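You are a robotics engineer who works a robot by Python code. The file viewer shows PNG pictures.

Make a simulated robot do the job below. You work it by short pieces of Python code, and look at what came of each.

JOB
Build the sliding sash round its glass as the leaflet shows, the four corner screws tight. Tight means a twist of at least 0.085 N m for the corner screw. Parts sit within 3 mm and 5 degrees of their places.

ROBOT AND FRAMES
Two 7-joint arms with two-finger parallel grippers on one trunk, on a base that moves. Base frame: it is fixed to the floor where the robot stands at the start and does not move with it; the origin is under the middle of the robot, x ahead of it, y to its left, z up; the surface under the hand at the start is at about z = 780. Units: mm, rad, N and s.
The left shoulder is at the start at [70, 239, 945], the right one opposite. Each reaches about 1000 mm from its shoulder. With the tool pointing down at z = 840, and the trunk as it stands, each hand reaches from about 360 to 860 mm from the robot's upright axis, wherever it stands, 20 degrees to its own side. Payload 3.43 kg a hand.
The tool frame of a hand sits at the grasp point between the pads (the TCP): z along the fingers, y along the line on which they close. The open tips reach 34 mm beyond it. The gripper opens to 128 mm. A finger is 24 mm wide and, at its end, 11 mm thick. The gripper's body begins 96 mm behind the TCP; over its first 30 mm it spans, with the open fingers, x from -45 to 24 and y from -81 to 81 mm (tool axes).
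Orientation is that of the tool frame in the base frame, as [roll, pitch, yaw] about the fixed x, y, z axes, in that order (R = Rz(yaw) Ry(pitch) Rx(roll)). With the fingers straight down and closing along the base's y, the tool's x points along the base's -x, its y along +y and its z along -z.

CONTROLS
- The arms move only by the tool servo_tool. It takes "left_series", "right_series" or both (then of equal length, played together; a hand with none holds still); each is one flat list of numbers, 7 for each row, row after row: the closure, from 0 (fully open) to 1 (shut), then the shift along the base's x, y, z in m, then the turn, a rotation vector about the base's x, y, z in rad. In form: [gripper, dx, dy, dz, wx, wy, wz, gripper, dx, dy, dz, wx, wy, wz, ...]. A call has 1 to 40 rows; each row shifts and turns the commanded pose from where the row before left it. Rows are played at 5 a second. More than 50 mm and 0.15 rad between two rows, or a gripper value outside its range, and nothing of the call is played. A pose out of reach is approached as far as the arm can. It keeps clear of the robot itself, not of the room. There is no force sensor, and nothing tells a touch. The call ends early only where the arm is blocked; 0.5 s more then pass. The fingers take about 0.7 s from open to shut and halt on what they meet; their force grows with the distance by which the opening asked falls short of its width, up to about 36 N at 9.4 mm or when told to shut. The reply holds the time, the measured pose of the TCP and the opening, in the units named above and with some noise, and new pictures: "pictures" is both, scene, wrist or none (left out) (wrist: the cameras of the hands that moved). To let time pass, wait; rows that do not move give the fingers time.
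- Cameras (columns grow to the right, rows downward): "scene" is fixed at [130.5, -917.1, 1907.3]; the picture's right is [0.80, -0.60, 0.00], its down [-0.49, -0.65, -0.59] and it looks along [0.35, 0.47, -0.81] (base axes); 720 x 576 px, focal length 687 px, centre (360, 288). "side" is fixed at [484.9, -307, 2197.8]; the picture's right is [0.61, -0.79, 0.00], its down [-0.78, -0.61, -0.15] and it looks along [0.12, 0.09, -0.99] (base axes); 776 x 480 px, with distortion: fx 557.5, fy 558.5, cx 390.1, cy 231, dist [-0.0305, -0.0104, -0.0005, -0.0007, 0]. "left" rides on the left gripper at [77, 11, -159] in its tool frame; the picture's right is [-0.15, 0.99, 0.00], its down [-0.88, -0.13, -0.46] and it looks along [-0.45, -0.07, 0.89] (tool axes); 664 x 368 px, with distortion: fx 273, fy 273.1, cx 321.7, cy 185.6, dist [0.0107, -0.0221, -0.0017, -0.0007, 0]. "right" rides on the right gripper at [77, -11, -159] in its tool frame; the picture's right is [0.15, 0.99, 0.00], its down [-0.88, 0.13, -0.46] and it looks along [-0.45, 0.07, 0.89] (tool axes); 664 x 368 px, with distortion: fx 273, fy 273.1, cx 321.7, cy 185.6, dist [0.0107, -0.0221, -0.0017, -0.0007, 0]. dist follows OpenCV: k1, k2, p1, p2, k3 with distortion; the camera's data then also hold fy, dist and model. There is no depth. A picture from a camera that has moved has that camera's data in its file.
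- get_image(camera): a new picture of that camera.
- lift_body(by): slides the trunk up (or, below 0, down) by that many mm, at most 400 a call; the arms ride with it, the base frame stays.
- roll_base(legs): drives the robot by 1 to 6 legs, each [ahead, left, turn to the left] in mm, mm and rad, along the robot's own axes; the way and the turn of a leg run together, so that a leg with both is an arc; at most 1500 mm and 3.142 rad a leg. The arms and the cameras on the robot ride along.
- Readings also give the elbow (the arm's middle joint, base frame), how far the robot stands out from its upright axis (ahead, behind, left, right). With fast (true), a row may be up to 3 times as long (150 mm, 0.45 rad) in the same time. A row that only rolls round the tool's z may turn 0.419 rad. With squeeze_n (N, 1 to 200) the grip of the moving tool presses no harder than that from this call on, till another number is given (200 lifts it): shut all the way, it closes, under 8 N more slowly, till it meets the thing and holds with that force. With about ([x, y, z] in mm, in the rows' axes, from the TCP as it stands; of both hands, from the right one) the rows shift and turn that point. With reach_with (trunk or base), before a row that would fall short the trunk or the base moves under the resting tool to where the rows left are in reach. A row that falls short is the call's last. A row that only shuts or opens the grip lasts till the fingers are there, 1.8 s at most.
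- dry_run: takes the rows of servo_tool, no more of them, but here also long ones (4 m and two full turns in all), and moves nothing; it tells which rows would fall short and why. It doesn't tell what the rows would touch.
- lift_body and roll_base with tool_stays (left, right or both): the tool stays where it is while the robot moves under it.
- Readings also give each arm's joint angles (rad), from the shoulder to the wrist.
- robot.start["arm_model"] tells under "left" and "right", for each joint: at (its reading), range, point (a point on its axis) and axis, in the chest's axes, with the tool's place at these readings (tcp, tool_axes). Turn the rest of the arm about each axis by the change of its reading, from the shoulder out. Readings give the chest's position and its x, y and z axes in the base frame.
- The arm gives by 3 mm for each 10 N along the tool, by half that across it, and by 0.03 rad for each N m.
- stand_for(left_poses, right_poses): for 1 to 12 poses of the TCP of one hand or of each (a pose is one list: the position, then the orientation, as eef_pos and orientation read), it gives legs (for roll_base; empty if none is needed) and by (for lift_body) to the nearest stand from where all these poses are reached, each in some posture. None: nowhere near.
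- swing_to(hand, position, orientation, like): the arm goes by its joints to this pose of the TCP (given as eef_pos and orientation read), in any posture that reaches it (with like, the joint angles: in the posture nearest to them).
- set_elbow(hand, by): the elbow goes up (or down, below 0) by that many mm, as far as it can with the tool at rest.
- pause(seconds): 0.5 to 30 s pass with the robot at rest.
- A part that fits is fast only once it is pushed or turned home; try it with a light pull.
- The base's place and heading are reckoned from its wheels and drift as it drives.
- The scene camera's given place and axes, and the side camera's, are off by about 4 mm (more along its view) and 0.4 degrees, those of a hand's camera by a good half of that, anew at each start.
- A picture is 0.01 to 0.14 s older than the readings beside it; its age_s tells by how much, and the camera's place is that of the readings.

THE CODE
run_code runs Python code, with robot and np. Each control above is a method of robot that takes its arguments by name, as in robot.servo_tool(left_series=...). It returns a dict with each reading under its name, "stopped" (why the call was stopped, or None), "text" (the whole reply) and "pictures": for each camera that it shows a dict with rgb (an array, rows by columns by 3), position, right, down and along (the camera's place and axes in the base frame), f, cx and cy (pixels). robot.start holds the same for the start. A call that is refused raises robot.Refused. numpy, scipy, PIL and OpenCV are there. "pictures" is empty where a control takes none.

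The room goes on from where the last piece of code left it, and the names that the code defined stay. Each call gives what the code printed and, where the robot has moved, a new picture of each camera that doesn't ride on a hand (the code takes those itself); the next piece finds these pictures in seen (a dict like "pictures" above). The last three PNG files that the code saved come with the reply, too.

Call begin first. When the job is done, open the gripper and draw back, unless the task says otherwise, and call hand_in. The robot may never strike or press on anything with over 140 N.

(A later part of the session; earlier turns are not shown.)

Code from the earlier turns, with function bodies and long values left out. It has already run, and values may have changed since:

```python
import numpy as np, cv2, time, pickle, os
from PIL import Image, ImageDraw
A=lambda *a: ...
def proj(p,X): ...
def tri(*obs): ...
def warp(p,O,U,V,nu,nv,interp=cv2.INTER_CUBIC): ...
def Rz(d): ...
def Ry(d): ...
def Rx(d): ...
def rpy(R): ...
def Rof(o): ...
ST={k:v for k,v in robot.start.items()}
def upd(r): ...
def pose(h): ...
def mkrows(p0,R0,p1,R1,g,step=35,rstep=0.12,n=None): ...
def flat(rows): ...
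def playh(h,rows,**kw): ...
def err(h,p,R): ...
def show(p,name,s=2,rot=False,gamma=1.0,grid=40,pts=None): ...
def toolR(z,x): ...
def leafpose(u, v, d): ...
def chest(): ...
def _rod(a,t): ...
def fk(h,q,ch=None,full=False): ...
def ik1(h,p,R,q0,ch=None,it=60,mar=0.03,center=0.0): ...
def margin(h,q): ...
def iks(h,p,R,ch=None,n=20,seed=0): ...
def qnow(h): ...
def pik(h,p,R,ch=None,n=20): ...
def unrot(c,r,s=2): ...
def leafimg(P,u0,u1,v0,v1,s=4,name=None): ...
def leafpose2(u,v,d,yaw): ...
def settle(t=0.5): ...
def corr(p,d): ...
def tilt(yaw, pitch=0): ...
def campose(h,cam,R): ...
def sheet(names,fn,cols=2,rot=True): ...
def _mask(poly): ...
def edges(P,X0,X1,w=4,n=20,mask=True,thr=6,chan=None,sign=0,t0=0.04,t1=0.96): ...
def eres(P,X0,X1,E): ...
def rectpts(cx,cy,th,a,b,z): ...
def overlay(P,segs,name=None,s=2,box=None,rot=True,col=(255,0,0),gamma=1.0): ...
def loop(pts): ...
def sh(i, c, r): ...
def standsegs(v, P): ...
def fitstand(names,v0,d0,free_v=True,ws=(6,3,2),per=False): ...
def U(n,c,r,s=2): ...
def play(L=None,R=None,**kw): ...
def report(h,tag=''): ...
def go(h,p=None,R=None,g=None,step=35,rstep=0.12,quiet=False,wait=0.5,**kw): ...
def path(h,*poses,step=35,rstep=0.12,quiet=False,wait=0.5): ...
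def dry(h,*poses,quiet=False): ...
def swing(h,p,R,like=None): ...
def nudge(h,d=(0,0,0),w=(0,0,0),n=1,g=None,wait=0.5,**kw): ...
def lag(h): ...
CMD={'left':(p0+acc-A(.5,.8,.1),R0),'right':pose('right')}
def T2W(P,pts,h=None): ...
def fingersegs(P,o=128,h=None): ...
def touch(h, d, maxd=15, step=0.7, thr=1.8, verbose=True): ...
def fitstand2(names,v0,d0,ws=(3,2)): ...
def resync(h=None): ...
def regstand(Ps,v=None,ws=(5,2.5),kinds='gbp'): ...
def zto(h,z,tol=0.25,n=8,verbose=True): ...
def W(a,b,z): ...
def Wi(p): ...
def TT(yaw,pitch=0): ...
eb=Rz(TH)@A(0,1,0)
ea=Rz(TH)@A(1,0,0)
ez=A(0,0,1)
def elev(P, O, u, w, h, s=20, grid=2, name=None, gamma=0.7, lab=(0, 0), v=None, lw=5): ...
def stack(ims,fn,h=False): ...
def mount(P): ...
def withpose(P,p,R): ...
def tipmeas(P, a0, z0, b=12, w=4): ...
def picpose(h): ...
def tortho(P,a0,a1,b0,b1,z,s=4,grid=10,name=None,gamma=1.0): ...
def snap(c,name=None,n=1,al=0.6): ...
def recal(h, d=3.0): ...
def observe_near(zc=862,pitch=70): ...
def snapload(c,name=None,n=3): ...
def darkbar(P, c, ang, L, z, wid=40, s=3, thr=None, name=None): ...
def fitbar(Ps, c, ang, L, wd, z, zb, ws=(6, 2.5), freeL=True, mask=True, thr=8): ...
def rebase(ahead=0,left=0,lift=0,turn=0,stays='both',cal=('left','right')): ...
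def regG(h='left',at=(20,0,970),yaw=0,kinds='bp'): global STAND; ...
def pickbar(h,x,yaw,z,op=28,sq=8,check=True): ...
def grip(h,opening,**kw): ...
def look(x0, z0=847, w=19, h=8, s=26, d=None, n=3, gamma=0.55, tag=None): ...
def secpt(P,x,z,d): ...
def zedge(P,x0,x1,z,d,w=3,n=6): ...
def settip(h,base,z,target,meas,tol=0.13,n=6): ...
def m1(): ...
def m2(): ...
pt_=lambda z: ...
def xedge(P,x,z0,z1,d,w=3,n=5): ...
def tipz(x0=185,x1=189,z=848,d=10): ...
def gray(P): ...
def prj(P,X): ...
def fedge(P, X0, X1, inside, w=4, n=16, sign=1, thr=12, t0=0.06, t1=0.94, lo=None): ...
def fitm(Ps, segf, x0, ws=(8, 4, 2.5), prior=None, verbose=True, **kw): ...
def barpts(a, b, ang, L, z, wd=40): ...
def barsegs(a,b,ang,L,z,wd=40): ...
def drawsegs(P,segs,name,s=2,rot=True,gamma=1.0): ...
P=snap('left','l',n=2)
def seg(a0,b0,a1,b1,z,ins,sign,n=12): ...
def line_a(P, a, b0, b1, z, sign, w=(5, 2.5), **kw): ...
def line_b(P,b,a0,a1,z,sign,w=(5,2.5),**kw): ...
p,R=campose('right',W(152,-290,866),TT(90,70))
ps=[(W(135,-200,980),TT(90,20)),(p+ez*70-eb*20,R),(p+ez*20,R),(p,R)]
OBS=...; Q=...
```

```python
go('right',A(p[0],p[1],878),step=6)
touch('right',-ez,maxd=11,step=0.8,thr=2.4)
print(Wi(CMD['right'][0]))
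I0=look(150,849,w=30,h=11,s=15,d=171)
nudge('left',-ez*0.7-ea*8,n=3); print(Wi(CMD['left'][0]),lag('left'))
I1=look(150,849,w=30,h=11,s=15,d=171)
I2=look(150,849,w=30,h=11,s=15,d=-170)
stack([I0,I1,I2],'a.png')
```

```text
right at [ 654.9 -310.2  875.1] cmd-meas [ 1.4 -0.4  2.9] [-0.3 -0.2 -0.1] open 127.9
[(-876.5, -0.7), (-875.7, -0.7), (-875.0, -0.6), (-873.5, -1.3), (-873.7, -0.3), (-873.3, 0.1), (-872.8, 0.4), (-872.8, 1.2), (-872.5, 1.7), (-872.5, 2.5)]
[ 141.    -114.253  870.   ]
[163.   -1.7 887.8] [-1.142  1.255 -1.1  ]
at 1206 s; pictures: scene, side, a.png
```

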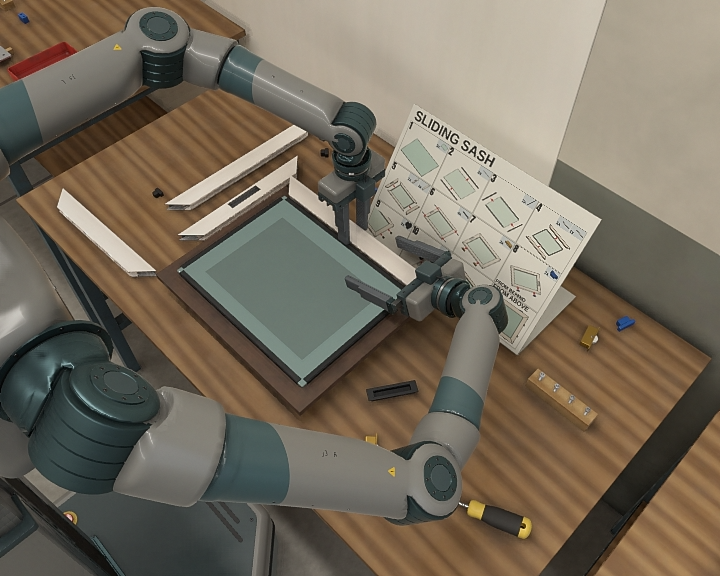

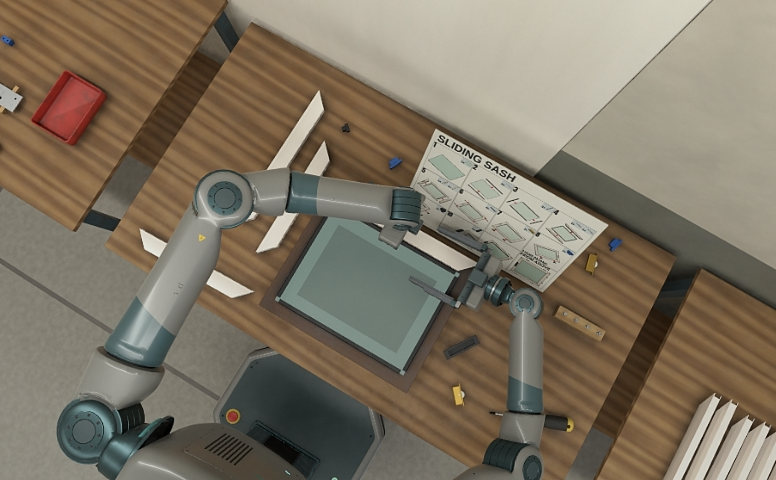

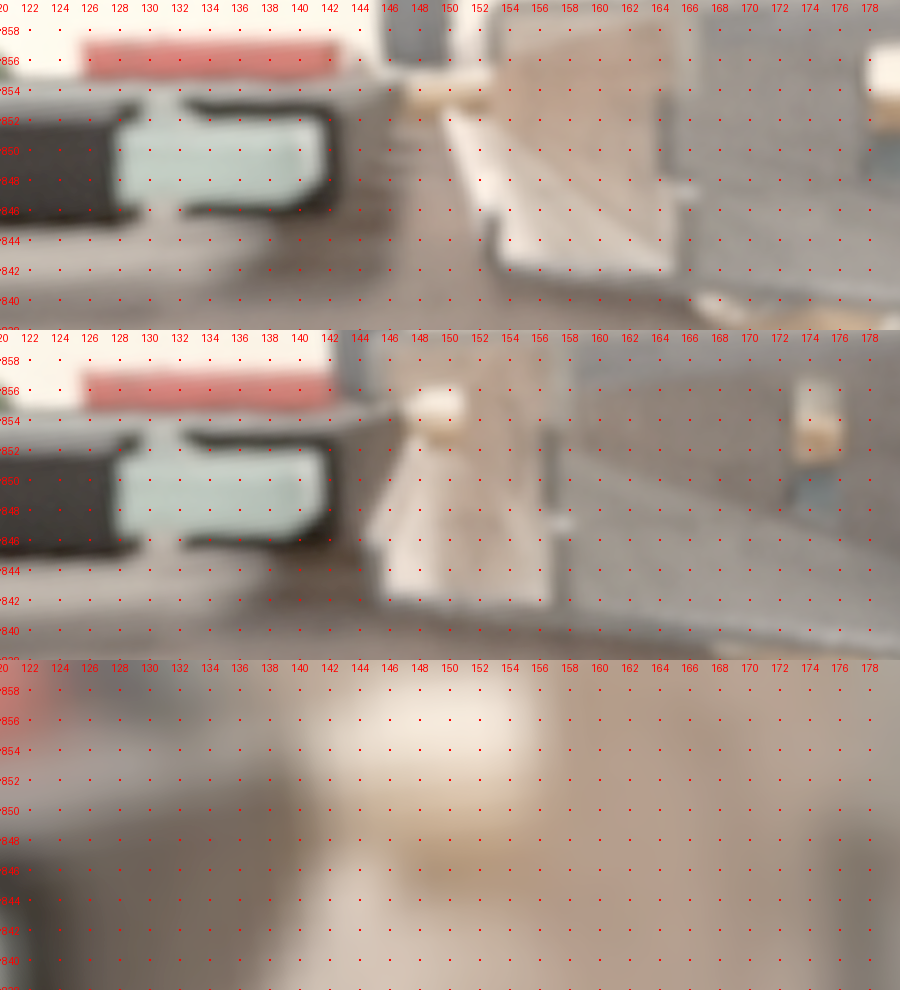

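```python
ims=[]
nudge('left',-ez*1.2-ea*1.0,n=2); print(Wi(CMD['left'][0]),Wi(CMD['left'][0])-Wi(pose('left')[0]))
ims.append(look(148,849,w=28,h=11,s=13,d=171))
for s in (3,3):
    nudge('left',-ea*s,n=2); print(Wi(CMD['left'][0]),Wi(CMD['left'][0])-Wi(pose('left')[0]))
    ims.append(look(148,849,w=28,h=11,s=13,d=171))
stack(ims,'a.png')
P=snap('left','l',n=2,al=0); tortho(P,100,210,-20,100,858,s=7,grid=10,name='b.png')
```

```text
[162.   -1.7 886.6] [-1.323  0.907 -0.4  ]
[159.   -1.7 886.6] [-2.012  0.09  -0.   ]
[156.   -1.7 886.6] [-0.528  1.905 -0.6  ]
at 1209 s; pictures: scene, side, a.png, b.png
```

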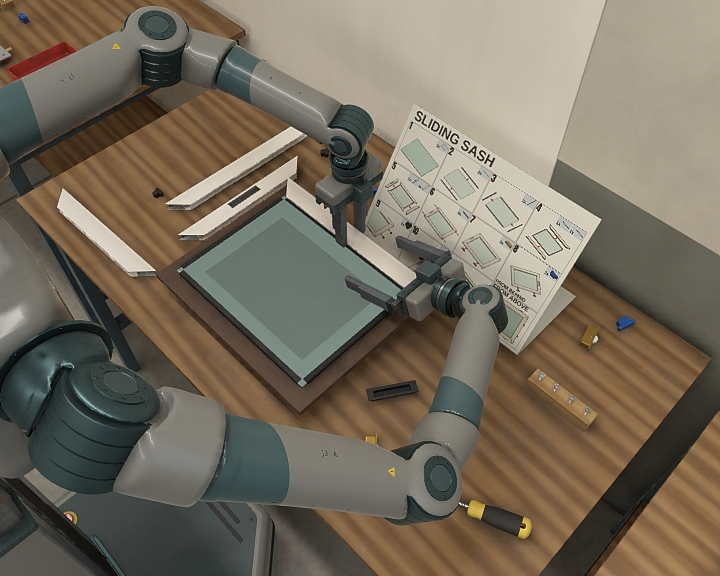

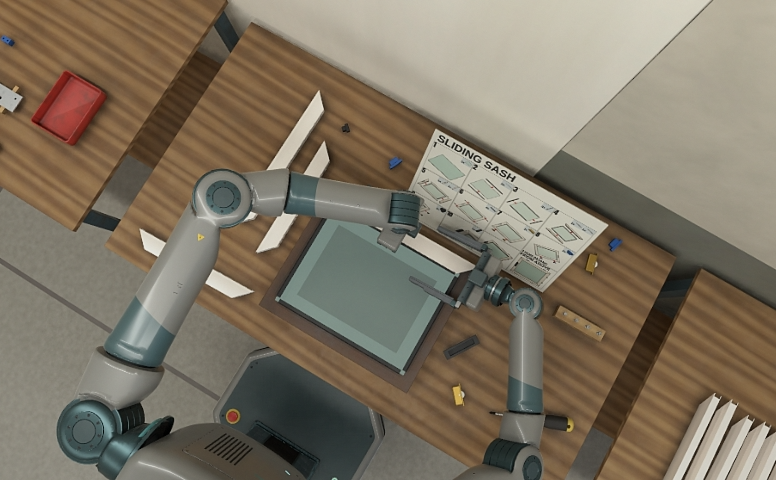

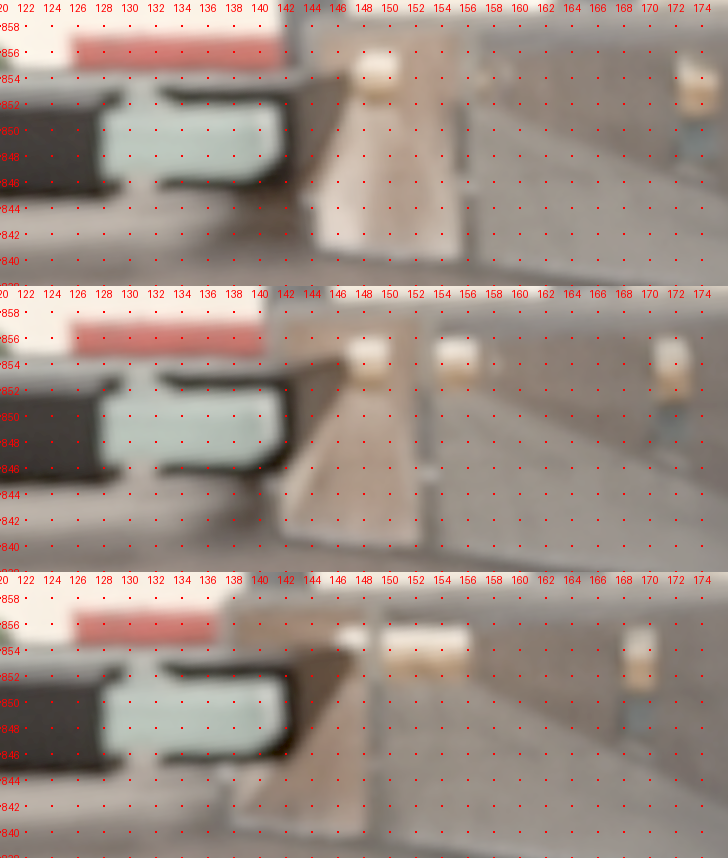

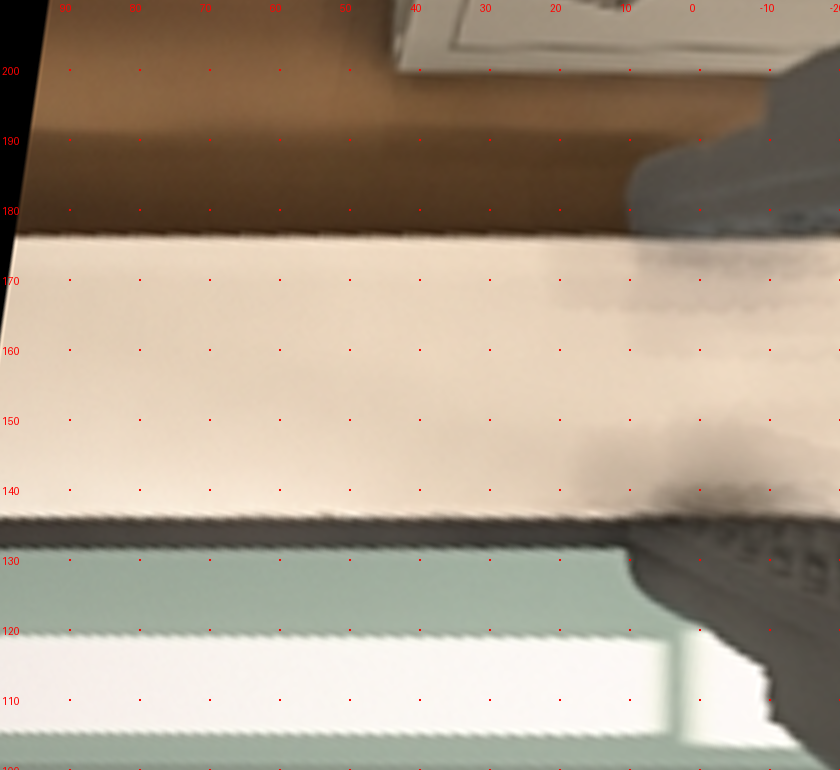

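```python
ims=[]
for s in (3,3,2):
    nudge('left',-ea*s,n=2); print(Wi(CMD['left'][0]),Wi(CMD['left'][0])-Wi(pose('left')[0]))
    ims.append(look(148,849,w=28,h=11,s=13,d=171))
stack(ims,'a.png')
P=snap('left','l',n=2,al=0); tortho(P,100,210,-20,100,858,s=7,grid=10,name='b.png')
```

```text
[153.   -1.7 886.6] [-1.587  1.34  -0.8  ]
[150.   -1.7 886.6] [-0.74   1.425 -0.7  ]
[148.   -1.7 886.6] [-2.542  1.399 -0.8  ]
at 1213 s; pictures: scene, side, a.png, b.png
```

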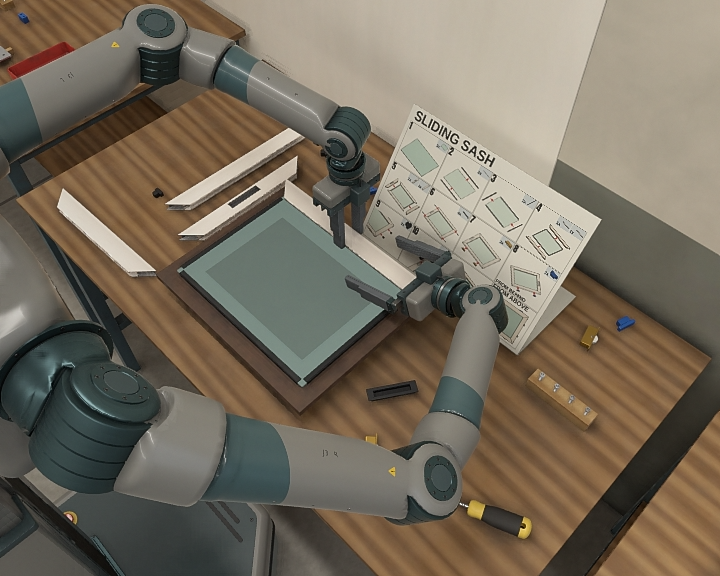

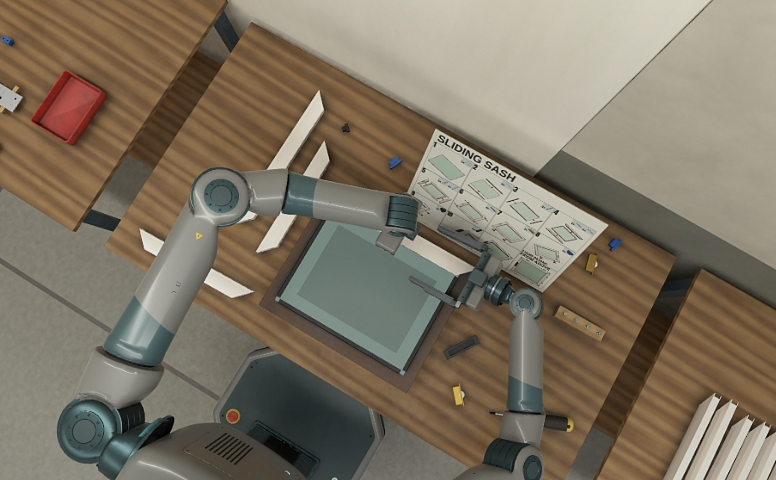

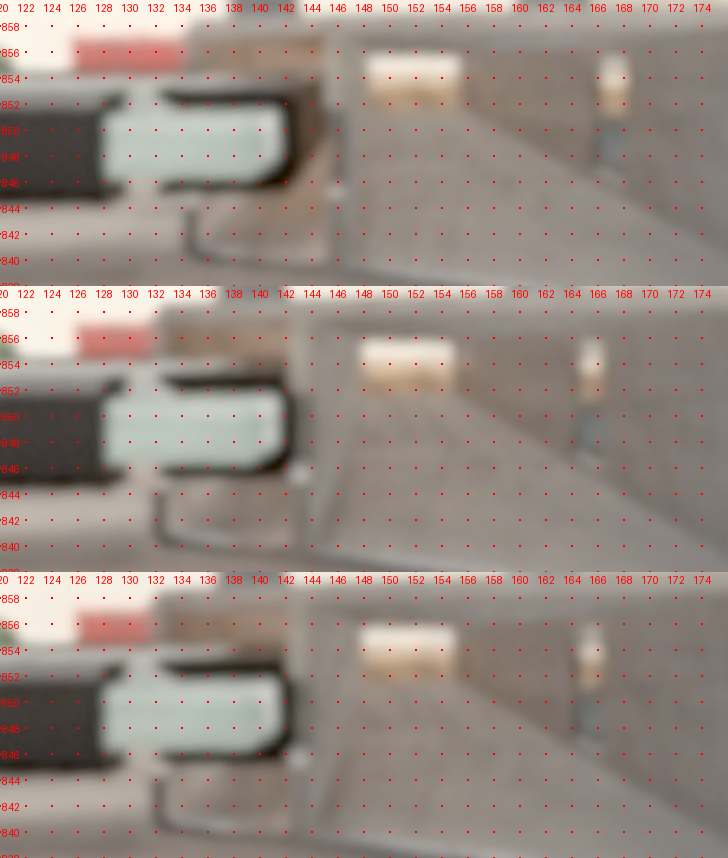

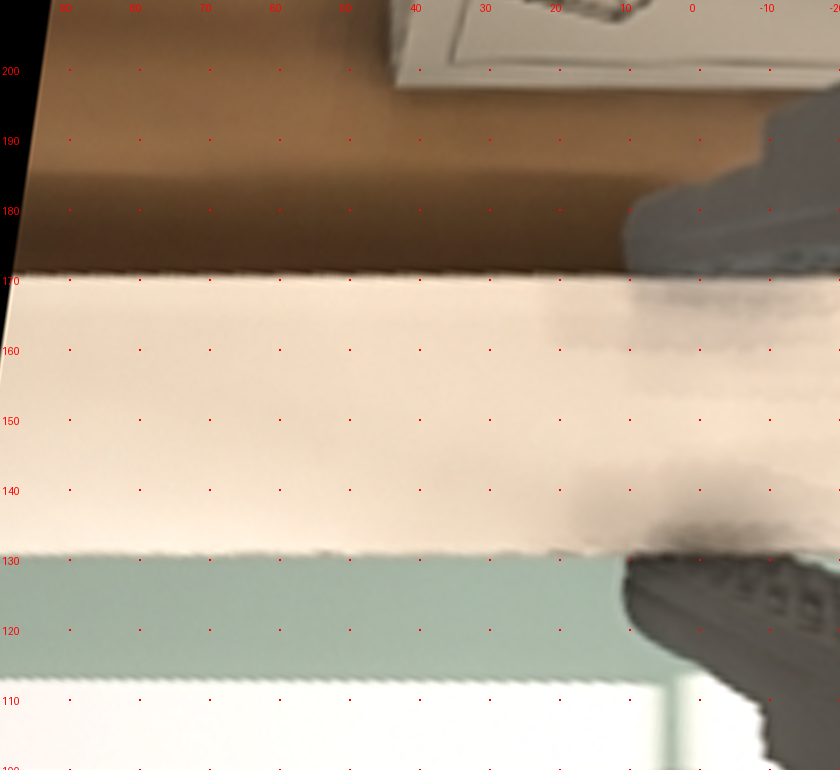

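```python
ims=[]
for s in (2,-4,-1.3):
    nudge('left',-ea*s,n=2); print(Wi(CMD['left'][0]),Wi(CMD['left'][0])-Wi(pose('left')[0]))
    ims.append(look(148,849,w=28,h=11,s=13,d=171))
stack(ims,'a.png')
P=snap('left','l',n=2,al=0); tortho(P,100,210,-20,100,858,s=7,grid=10,name='b.png')
```

```text
[146.   -1.7 886.6] [-4.245  1.358 -0.9  ]
[150.   -1.7 886.6] [-0.682  1.115 -0.7  ]
[151.3  -1.7 886.6] [-0.121  1.618 -1.9  ]
at 1216 s; pictures: scene, side, a.png, b.png
```

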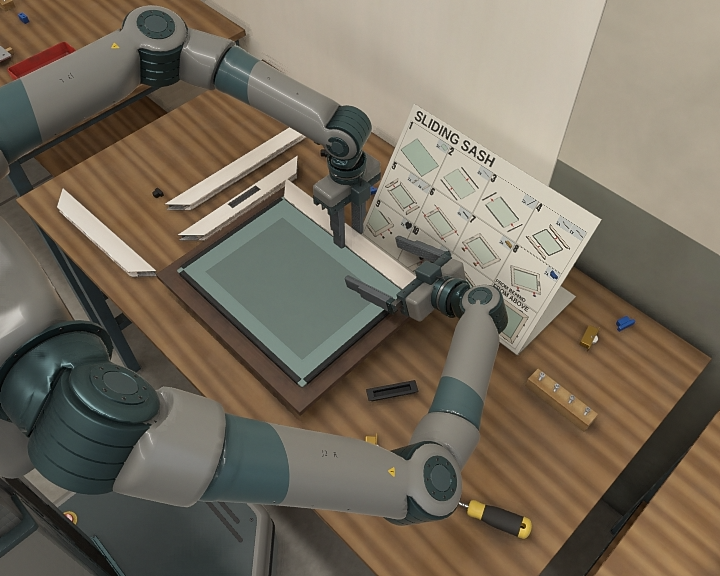

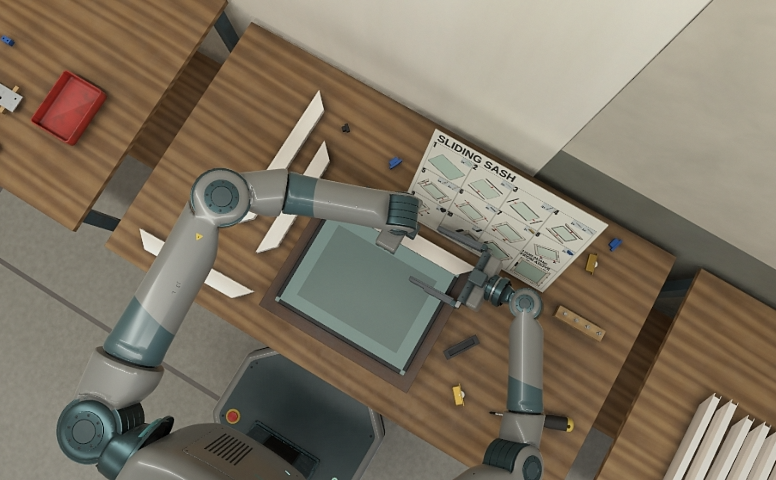

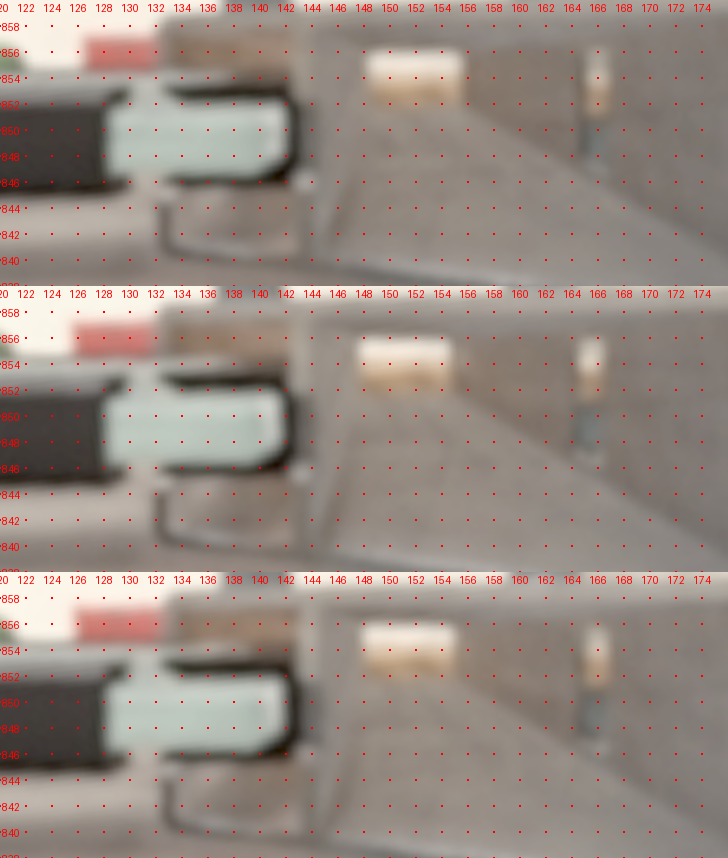

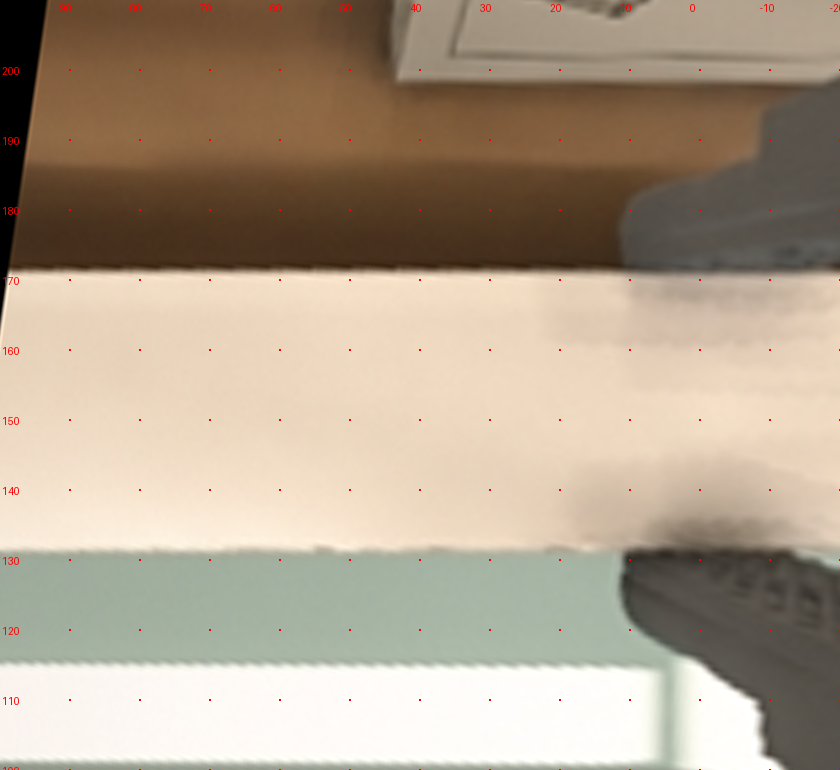

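```python
ims=[]
for s in (-1.2,):
    nudge('left',-ea*s,n=2); print(Wi(CMD['left'][0]),Wi(CMD['left'][0])-Wi(pose('left')[0]))
    ims.append(look(148,849,w=28,h=11,s=13,d=171))
P=snap('left','l',n=2,al=0); tortho(P,100,210,-20,100,858,s=7,grid=10,name='b.png')
for s in (5.5,-3.2):
    nudge('left',-ea*s,n=3); print(Wi(CMD['left'][0]),Wi(CMD['left'][0])-Wi(pose('left')[0]))
    ims.append(look(148,849,w=28,h=11,s=13,d=171))
stack(ims,'a.png')
```

```text
[152.5  -1.7 886.6] [-0.455  0.716 -0.2  ]
[147.   -1.7 886.6] [-3.604  0.196 -0.3  ]
[150.2  -1.7 886.6] [-0.715  0.137 -0.1  ]
at 1220 s; pictures: scene, side, b.png, a.png
```

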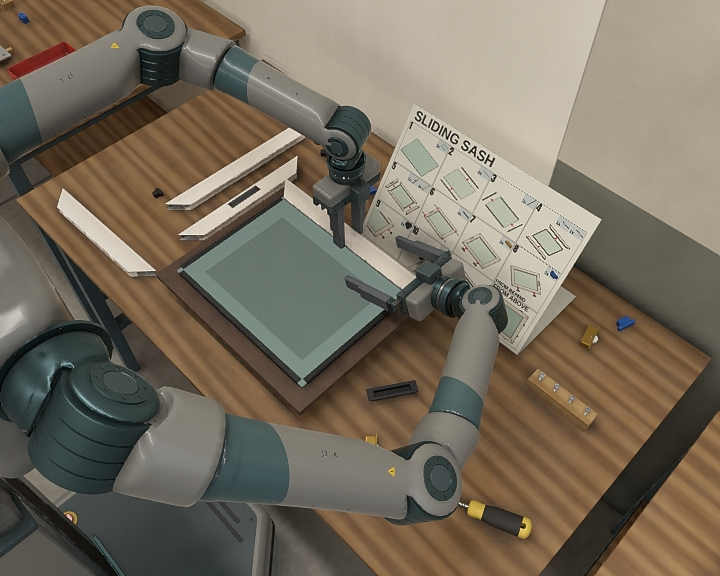

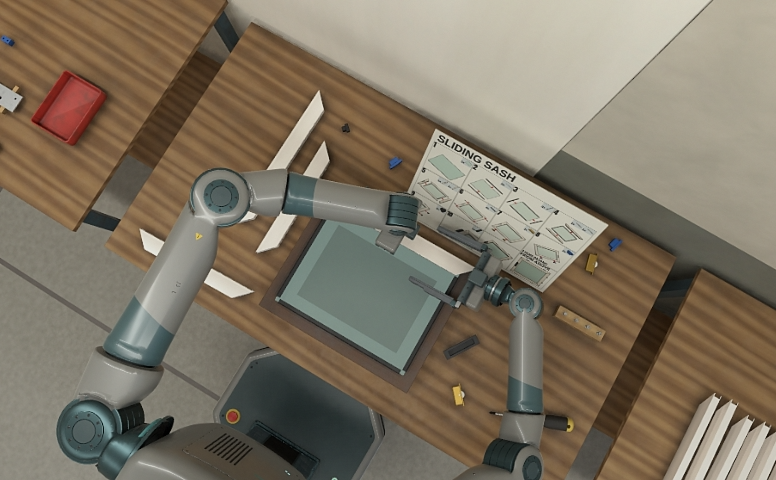

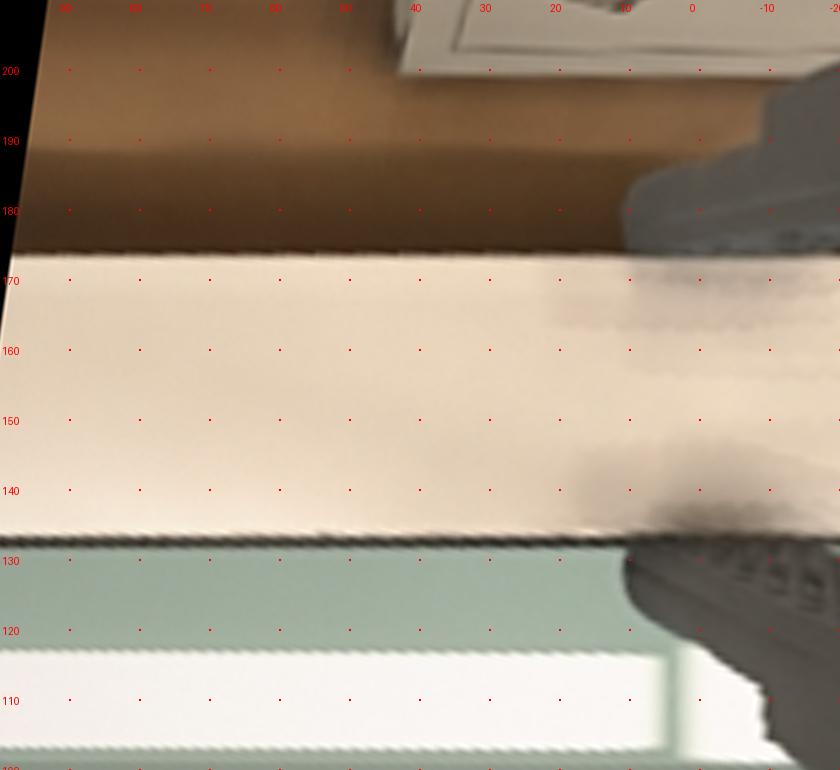

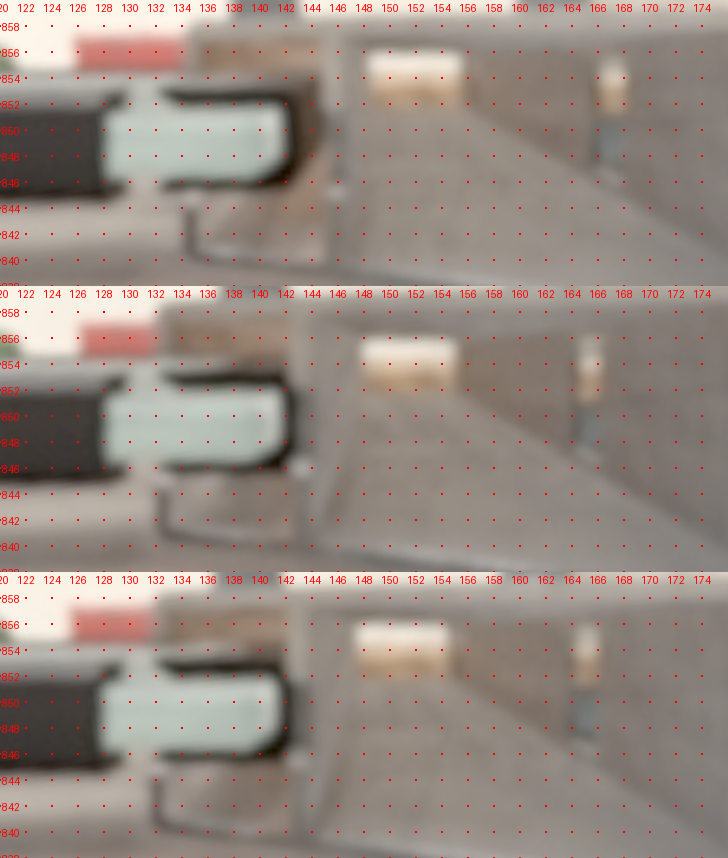

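```python
import cv2
def secgray(x0,z0,w,h,s,d,n=3):
    o=OBS; P=snap(o['h'],None,n,al=0)
    im=warp(P,W(0,0,z0+h)+o['n']*(x0-w)+o['t']*d,o['n']/s,-ez/s,int(2*w*s),int(2*h*s))
    return im.astype(np.float32).mean(2)
def shift(g0,g1,box,m=30):
    x0,y0,x1,y1=box; T=g0[y0:y1,x0:x1]; S=g1[y0-8:y1+8,x0-m:x1+m]
    r=cv2.matchTemplate(S,T,cv2.TM_CCOEFF_NORMED); j,i=np.unravel_index(r.argmax(),r.shape)
    sub=0
    if 0<i<r.shape[1]-1: sub=.5*(r[j,i-1]-r[j,i+1])/(r[j,i-1]-2*r[j,i]+r[j,i+1])
    return i+sub-m
# fix the picture's pose: the observer does not move, so reuse one pose
P0=snap('right',None,3,al=0)
def raw():
    P=snap('right',None,3,al=0); Pn=dict(P0); Pn['rgb']=P['rgb']
    return warp(Pn,W(0,0,862)+ea*115-eb*171,ea/10,-ez/10,600,280).astype(np.float32).mean(2)
g0=raw()
box_glass=(60,90,165,175); box_rail=(150,180,215,235)
for s in (-2.5,2.5,0.5,0.5,0.5):
    nudge('left',ea*s,n=2); g=raw()
    print(Wi(CMD['left'][0])[0].round(1),'lag',(Wi(CMD['left'][0])-Wi(pose('left')[0])).round(1),'glass %.2f rail %.2f'%(shift(g0,g,box_glass)/10,shift(g0,g,box_rail)/10))
Image.fromarray(np.vstack([g0,g]).astype(np.uint8)).save('a.png')
```

```text
147.7 lag [-2.9  0.3 -0.2] glass -0.47 rail -0.34
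150.2 lag [-0.5  0.1 -0.1] glass -0.09 rail -0.06
150.7 lag [-0.2  0.1 -0. ] glass -0.00 rail 0.02
151.2 lag [ 0.2  0.2 -0. ] glass -0.02 rail 0.02
151.7 lag [0.4 1.5 0.5] glass -0.04 rail 0.64
at 1225 s; pictures: scene, side, a.png
```

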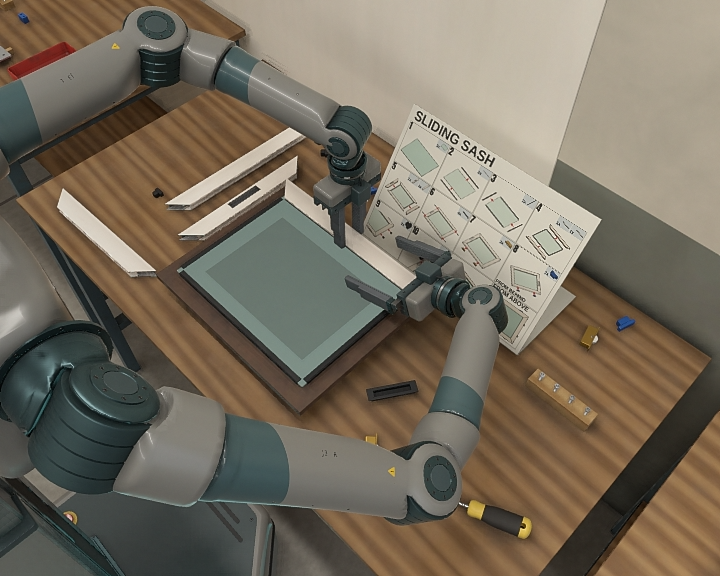

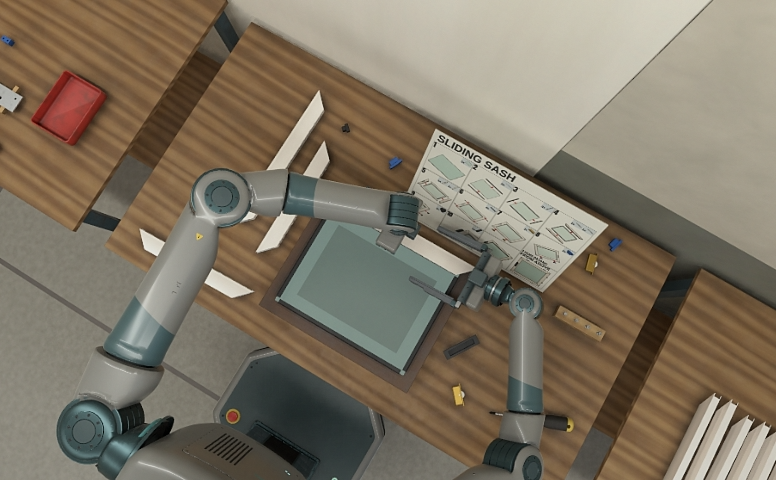

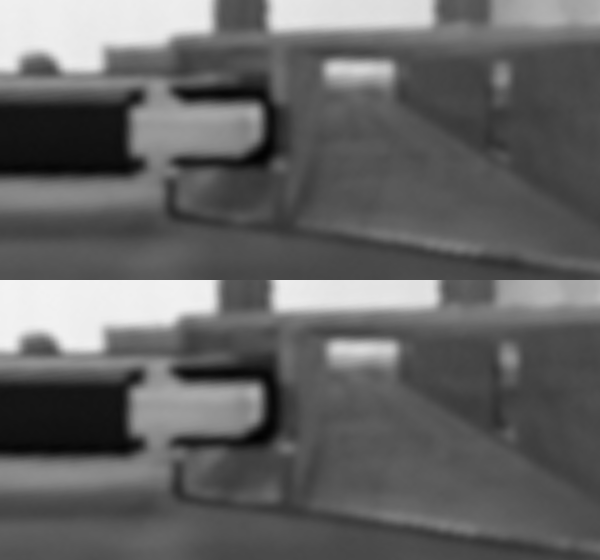

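```python
def shift2(g0,g1,box,m=30):
    x0,y0,x1,y1=box; T=g0[y0:y1,x0:x1]; S=g1[y0-m:y1+m,x0-m:x1+m]
    r=cv2.matchTemplate(S,T,cv2.TM_CCOEFF_NORMED); j,i=np.unravel_index(r.argmax(),r.shape)
    sx=sy=0
    if 0<i<r.shape[1]-1: sx=.5*(r[j,i-1]-r[j,i+1])/(r[j,i-1]-2*r[j,i]+r[j,i+1])
    if 0<j<r.shape[0]-1: sy=.5*(r[j-1,i]-r[j+1,i])/(r[j-1,i]-2*r[j,i]+r[j+1,i])
    return np.array([i+sx-m,-(j+sy-m)])
nudge('left',-ea*5.5,n=3); robot.pause(seconds=0.6); nudge('left',ea*4.0,n=3); print(Wi(CMD['left'][0]))
nudge('right',ez*5,n=2)
P0=snap('right',None,3,al=0); g0=raw(); gs=[g0]
box_glass=(60,90,165,175); box_rail=(160,190,260,240)
for s in (1.2,1.2,-2.0):
    nudge('left',ez*s,n=2); g=raw(); gs.append(g)
    print(Wi(CMD['left'][0]).round(1),'lag',(Wi(CMD['left'][0])-Wi(pose('left')[0])).round(1),'glass',(shift2(g0,g,box_glass)/10).round(2),'rail',(shift2(g0,g,box_rail)/10).round(2))
Image.fromarray(np.vstack(gs).astype(np.uint8)).save('a.png')
```

```text
[150.2  -1.7 886.6]
[150.2  -1.7 887.8] lag [-1.4  2.8  0.6] glass [-0.01  0.08] rail [0.53 0.23]
[150.2  -1.7 889. ] lag [-1.2  2.7  1.8] glass [-0.11  0.2 ] rail [0.22 0.37]
[150.2  -1.7 887. ] lag [-0.5  2.6 -0.2] glass [-0.02  0.21] rail [-0.13  0.37]
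at 1233 s; pictures: scene, side, a.png
```

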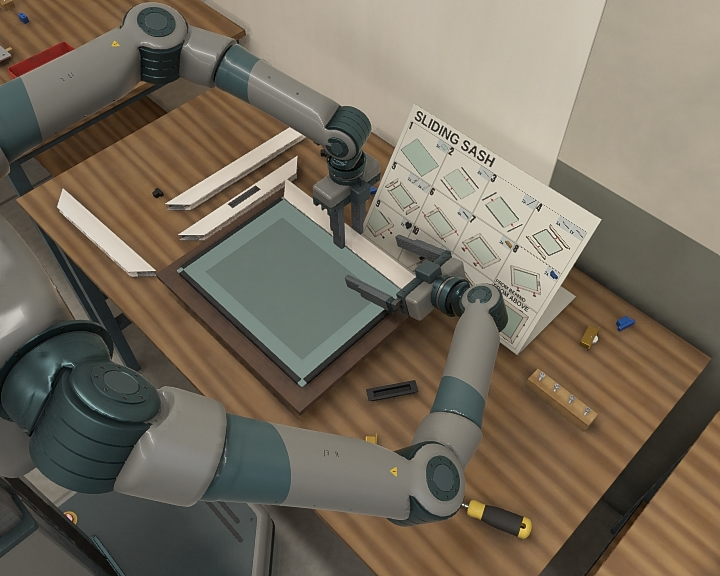

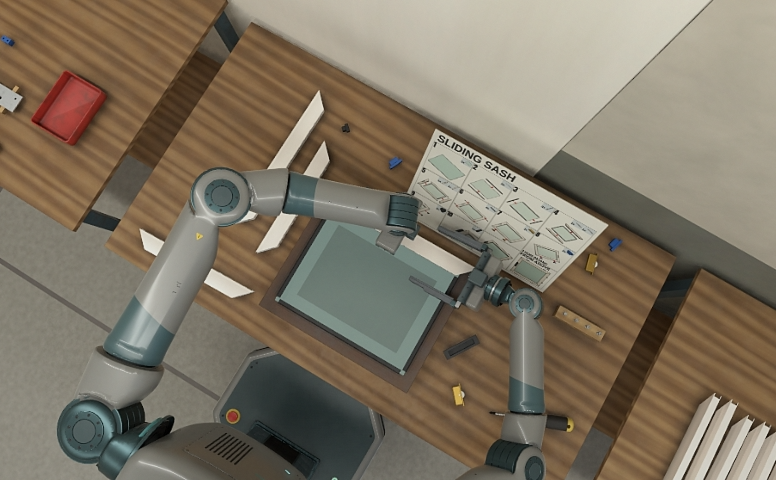

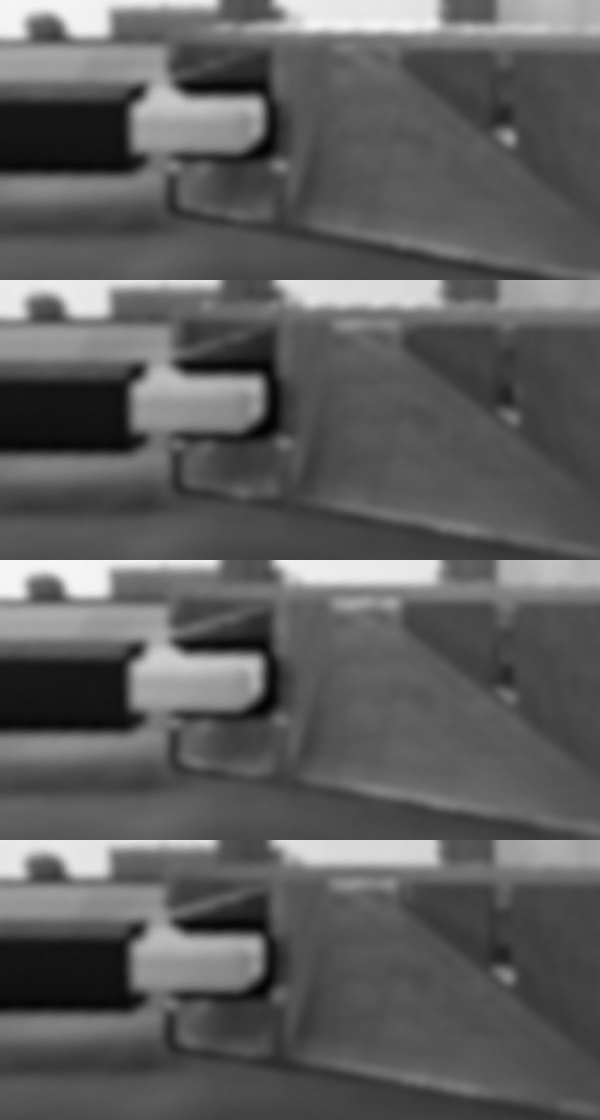

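```python
nudge('right',-ez*5.5,n=2); print('R lag',lag('right'))
nudge('left',-ea*4.2-ez*0.2,n=3); robot.pause(seconds=0.8); print(Wi(CMD['left'][0]),(Wi(CMD['left'][0])-Wi(pose('left')[0])).round(1))
nudge('left',ea*3.2,n=3)
P0=snap('right',None,3,al=0); g0=raw()
grip('left',48,squeeze_n=200)
g=raw(); print('released: glass',(shift2(g0,g,box_glass)/10).round(2),'rail',(shift2(g0,g,box_rail)/10).round(2))
nudge('left',ez*8,n=2); grip('left',70)
go('left',W(150.3-20-2.5+35,-1.7,895),step=10); go('left',W(150.3-20-2.5+35,-1.7,887.3),step=4)
P=snap('left','l',n=2,al=0); tortho(P,100,220,-20,100,858,s=7,grid=10,name='b.png')
g=raw(); print('ready: glass',(shift2(g0,g,box_glass)/10).round(2),'rail',(shift2(g0,g,box_rail)/10).round(2))
Image.fromarray(np.vstack([g0,g]).astype(np.uint8)).save('a.png')
```

```text
R lag [-0.563  1.069 -1.8  ]
[146.   -1.7 886.8] [-4.3  2.1 -0. ]
left opening 48.2
released: glass [-0.44 -0.05] rail [-0.36 -0.43]
left opening 70.3
 left at [ 662.8 -196.9  895.1] cmd-meas [ 0.1  0.7 -0.1] [ 0.   0.2 -0.2] open 70.3
 left at [ 662.8 -198.1  886.7] cmd-meas [0.1 1.9 0.6] [ 0.   0.2 -0.2] open 70.3
ready: glass [-0.53 -0.08] rail [-0.43 -0.47]
at 1246 s; pictures: scene, side, b.png, a.png
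```

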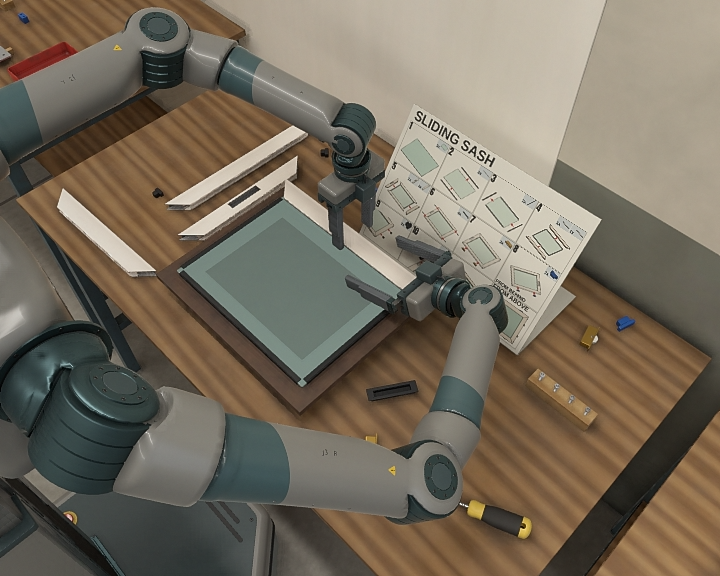

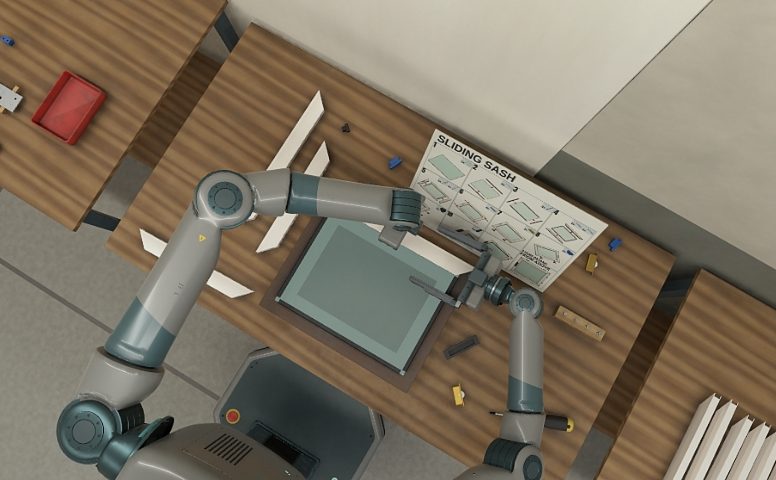

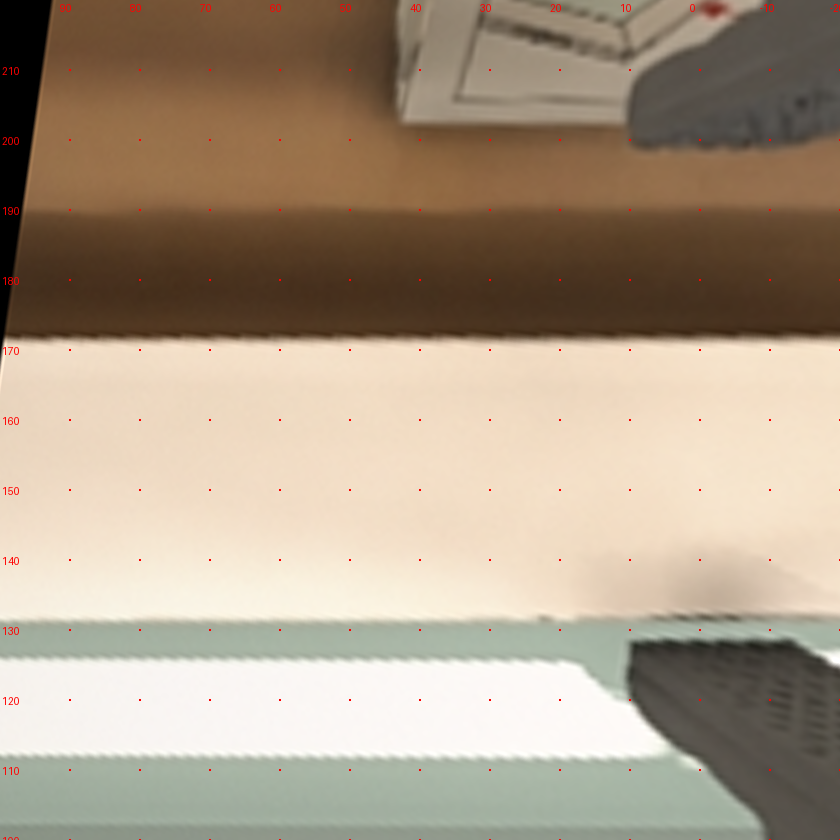

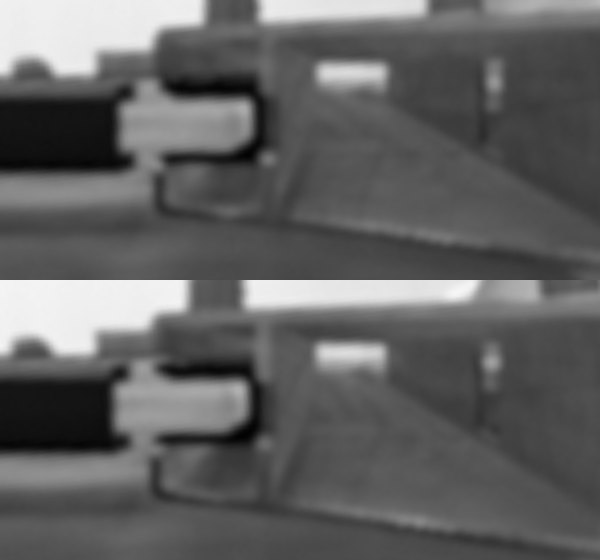

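```python
g0=raw()
for sq in (1.5,2.5):
    grip('left',60.5,squeeze_n=sq); robot.pause(seconds=0.7)
    g=raw(); print(sq,'glass',(shift2(g0,g,box_glass)/10).round(2),'rail',(shift2(g0,g,box_rail)/10).round(2), ST['left_opening'])
    if shift2(g0,g,box_rail)[0]>8: break
Image.fromarray(np.vstack([g0,g]).astype(np.uint8)).save('a.png')
P=snap('left','l',n=2,al=0); tortho(P,100,220,-20,100,858,s=7,grid=10,name='b.png')
```

```text
left opening 61.2
1.5 glass [0.1  0.02] rail [1.57 0.01] 61.2
at 1248 s; pictures: scene, side, a.png, b.png
```

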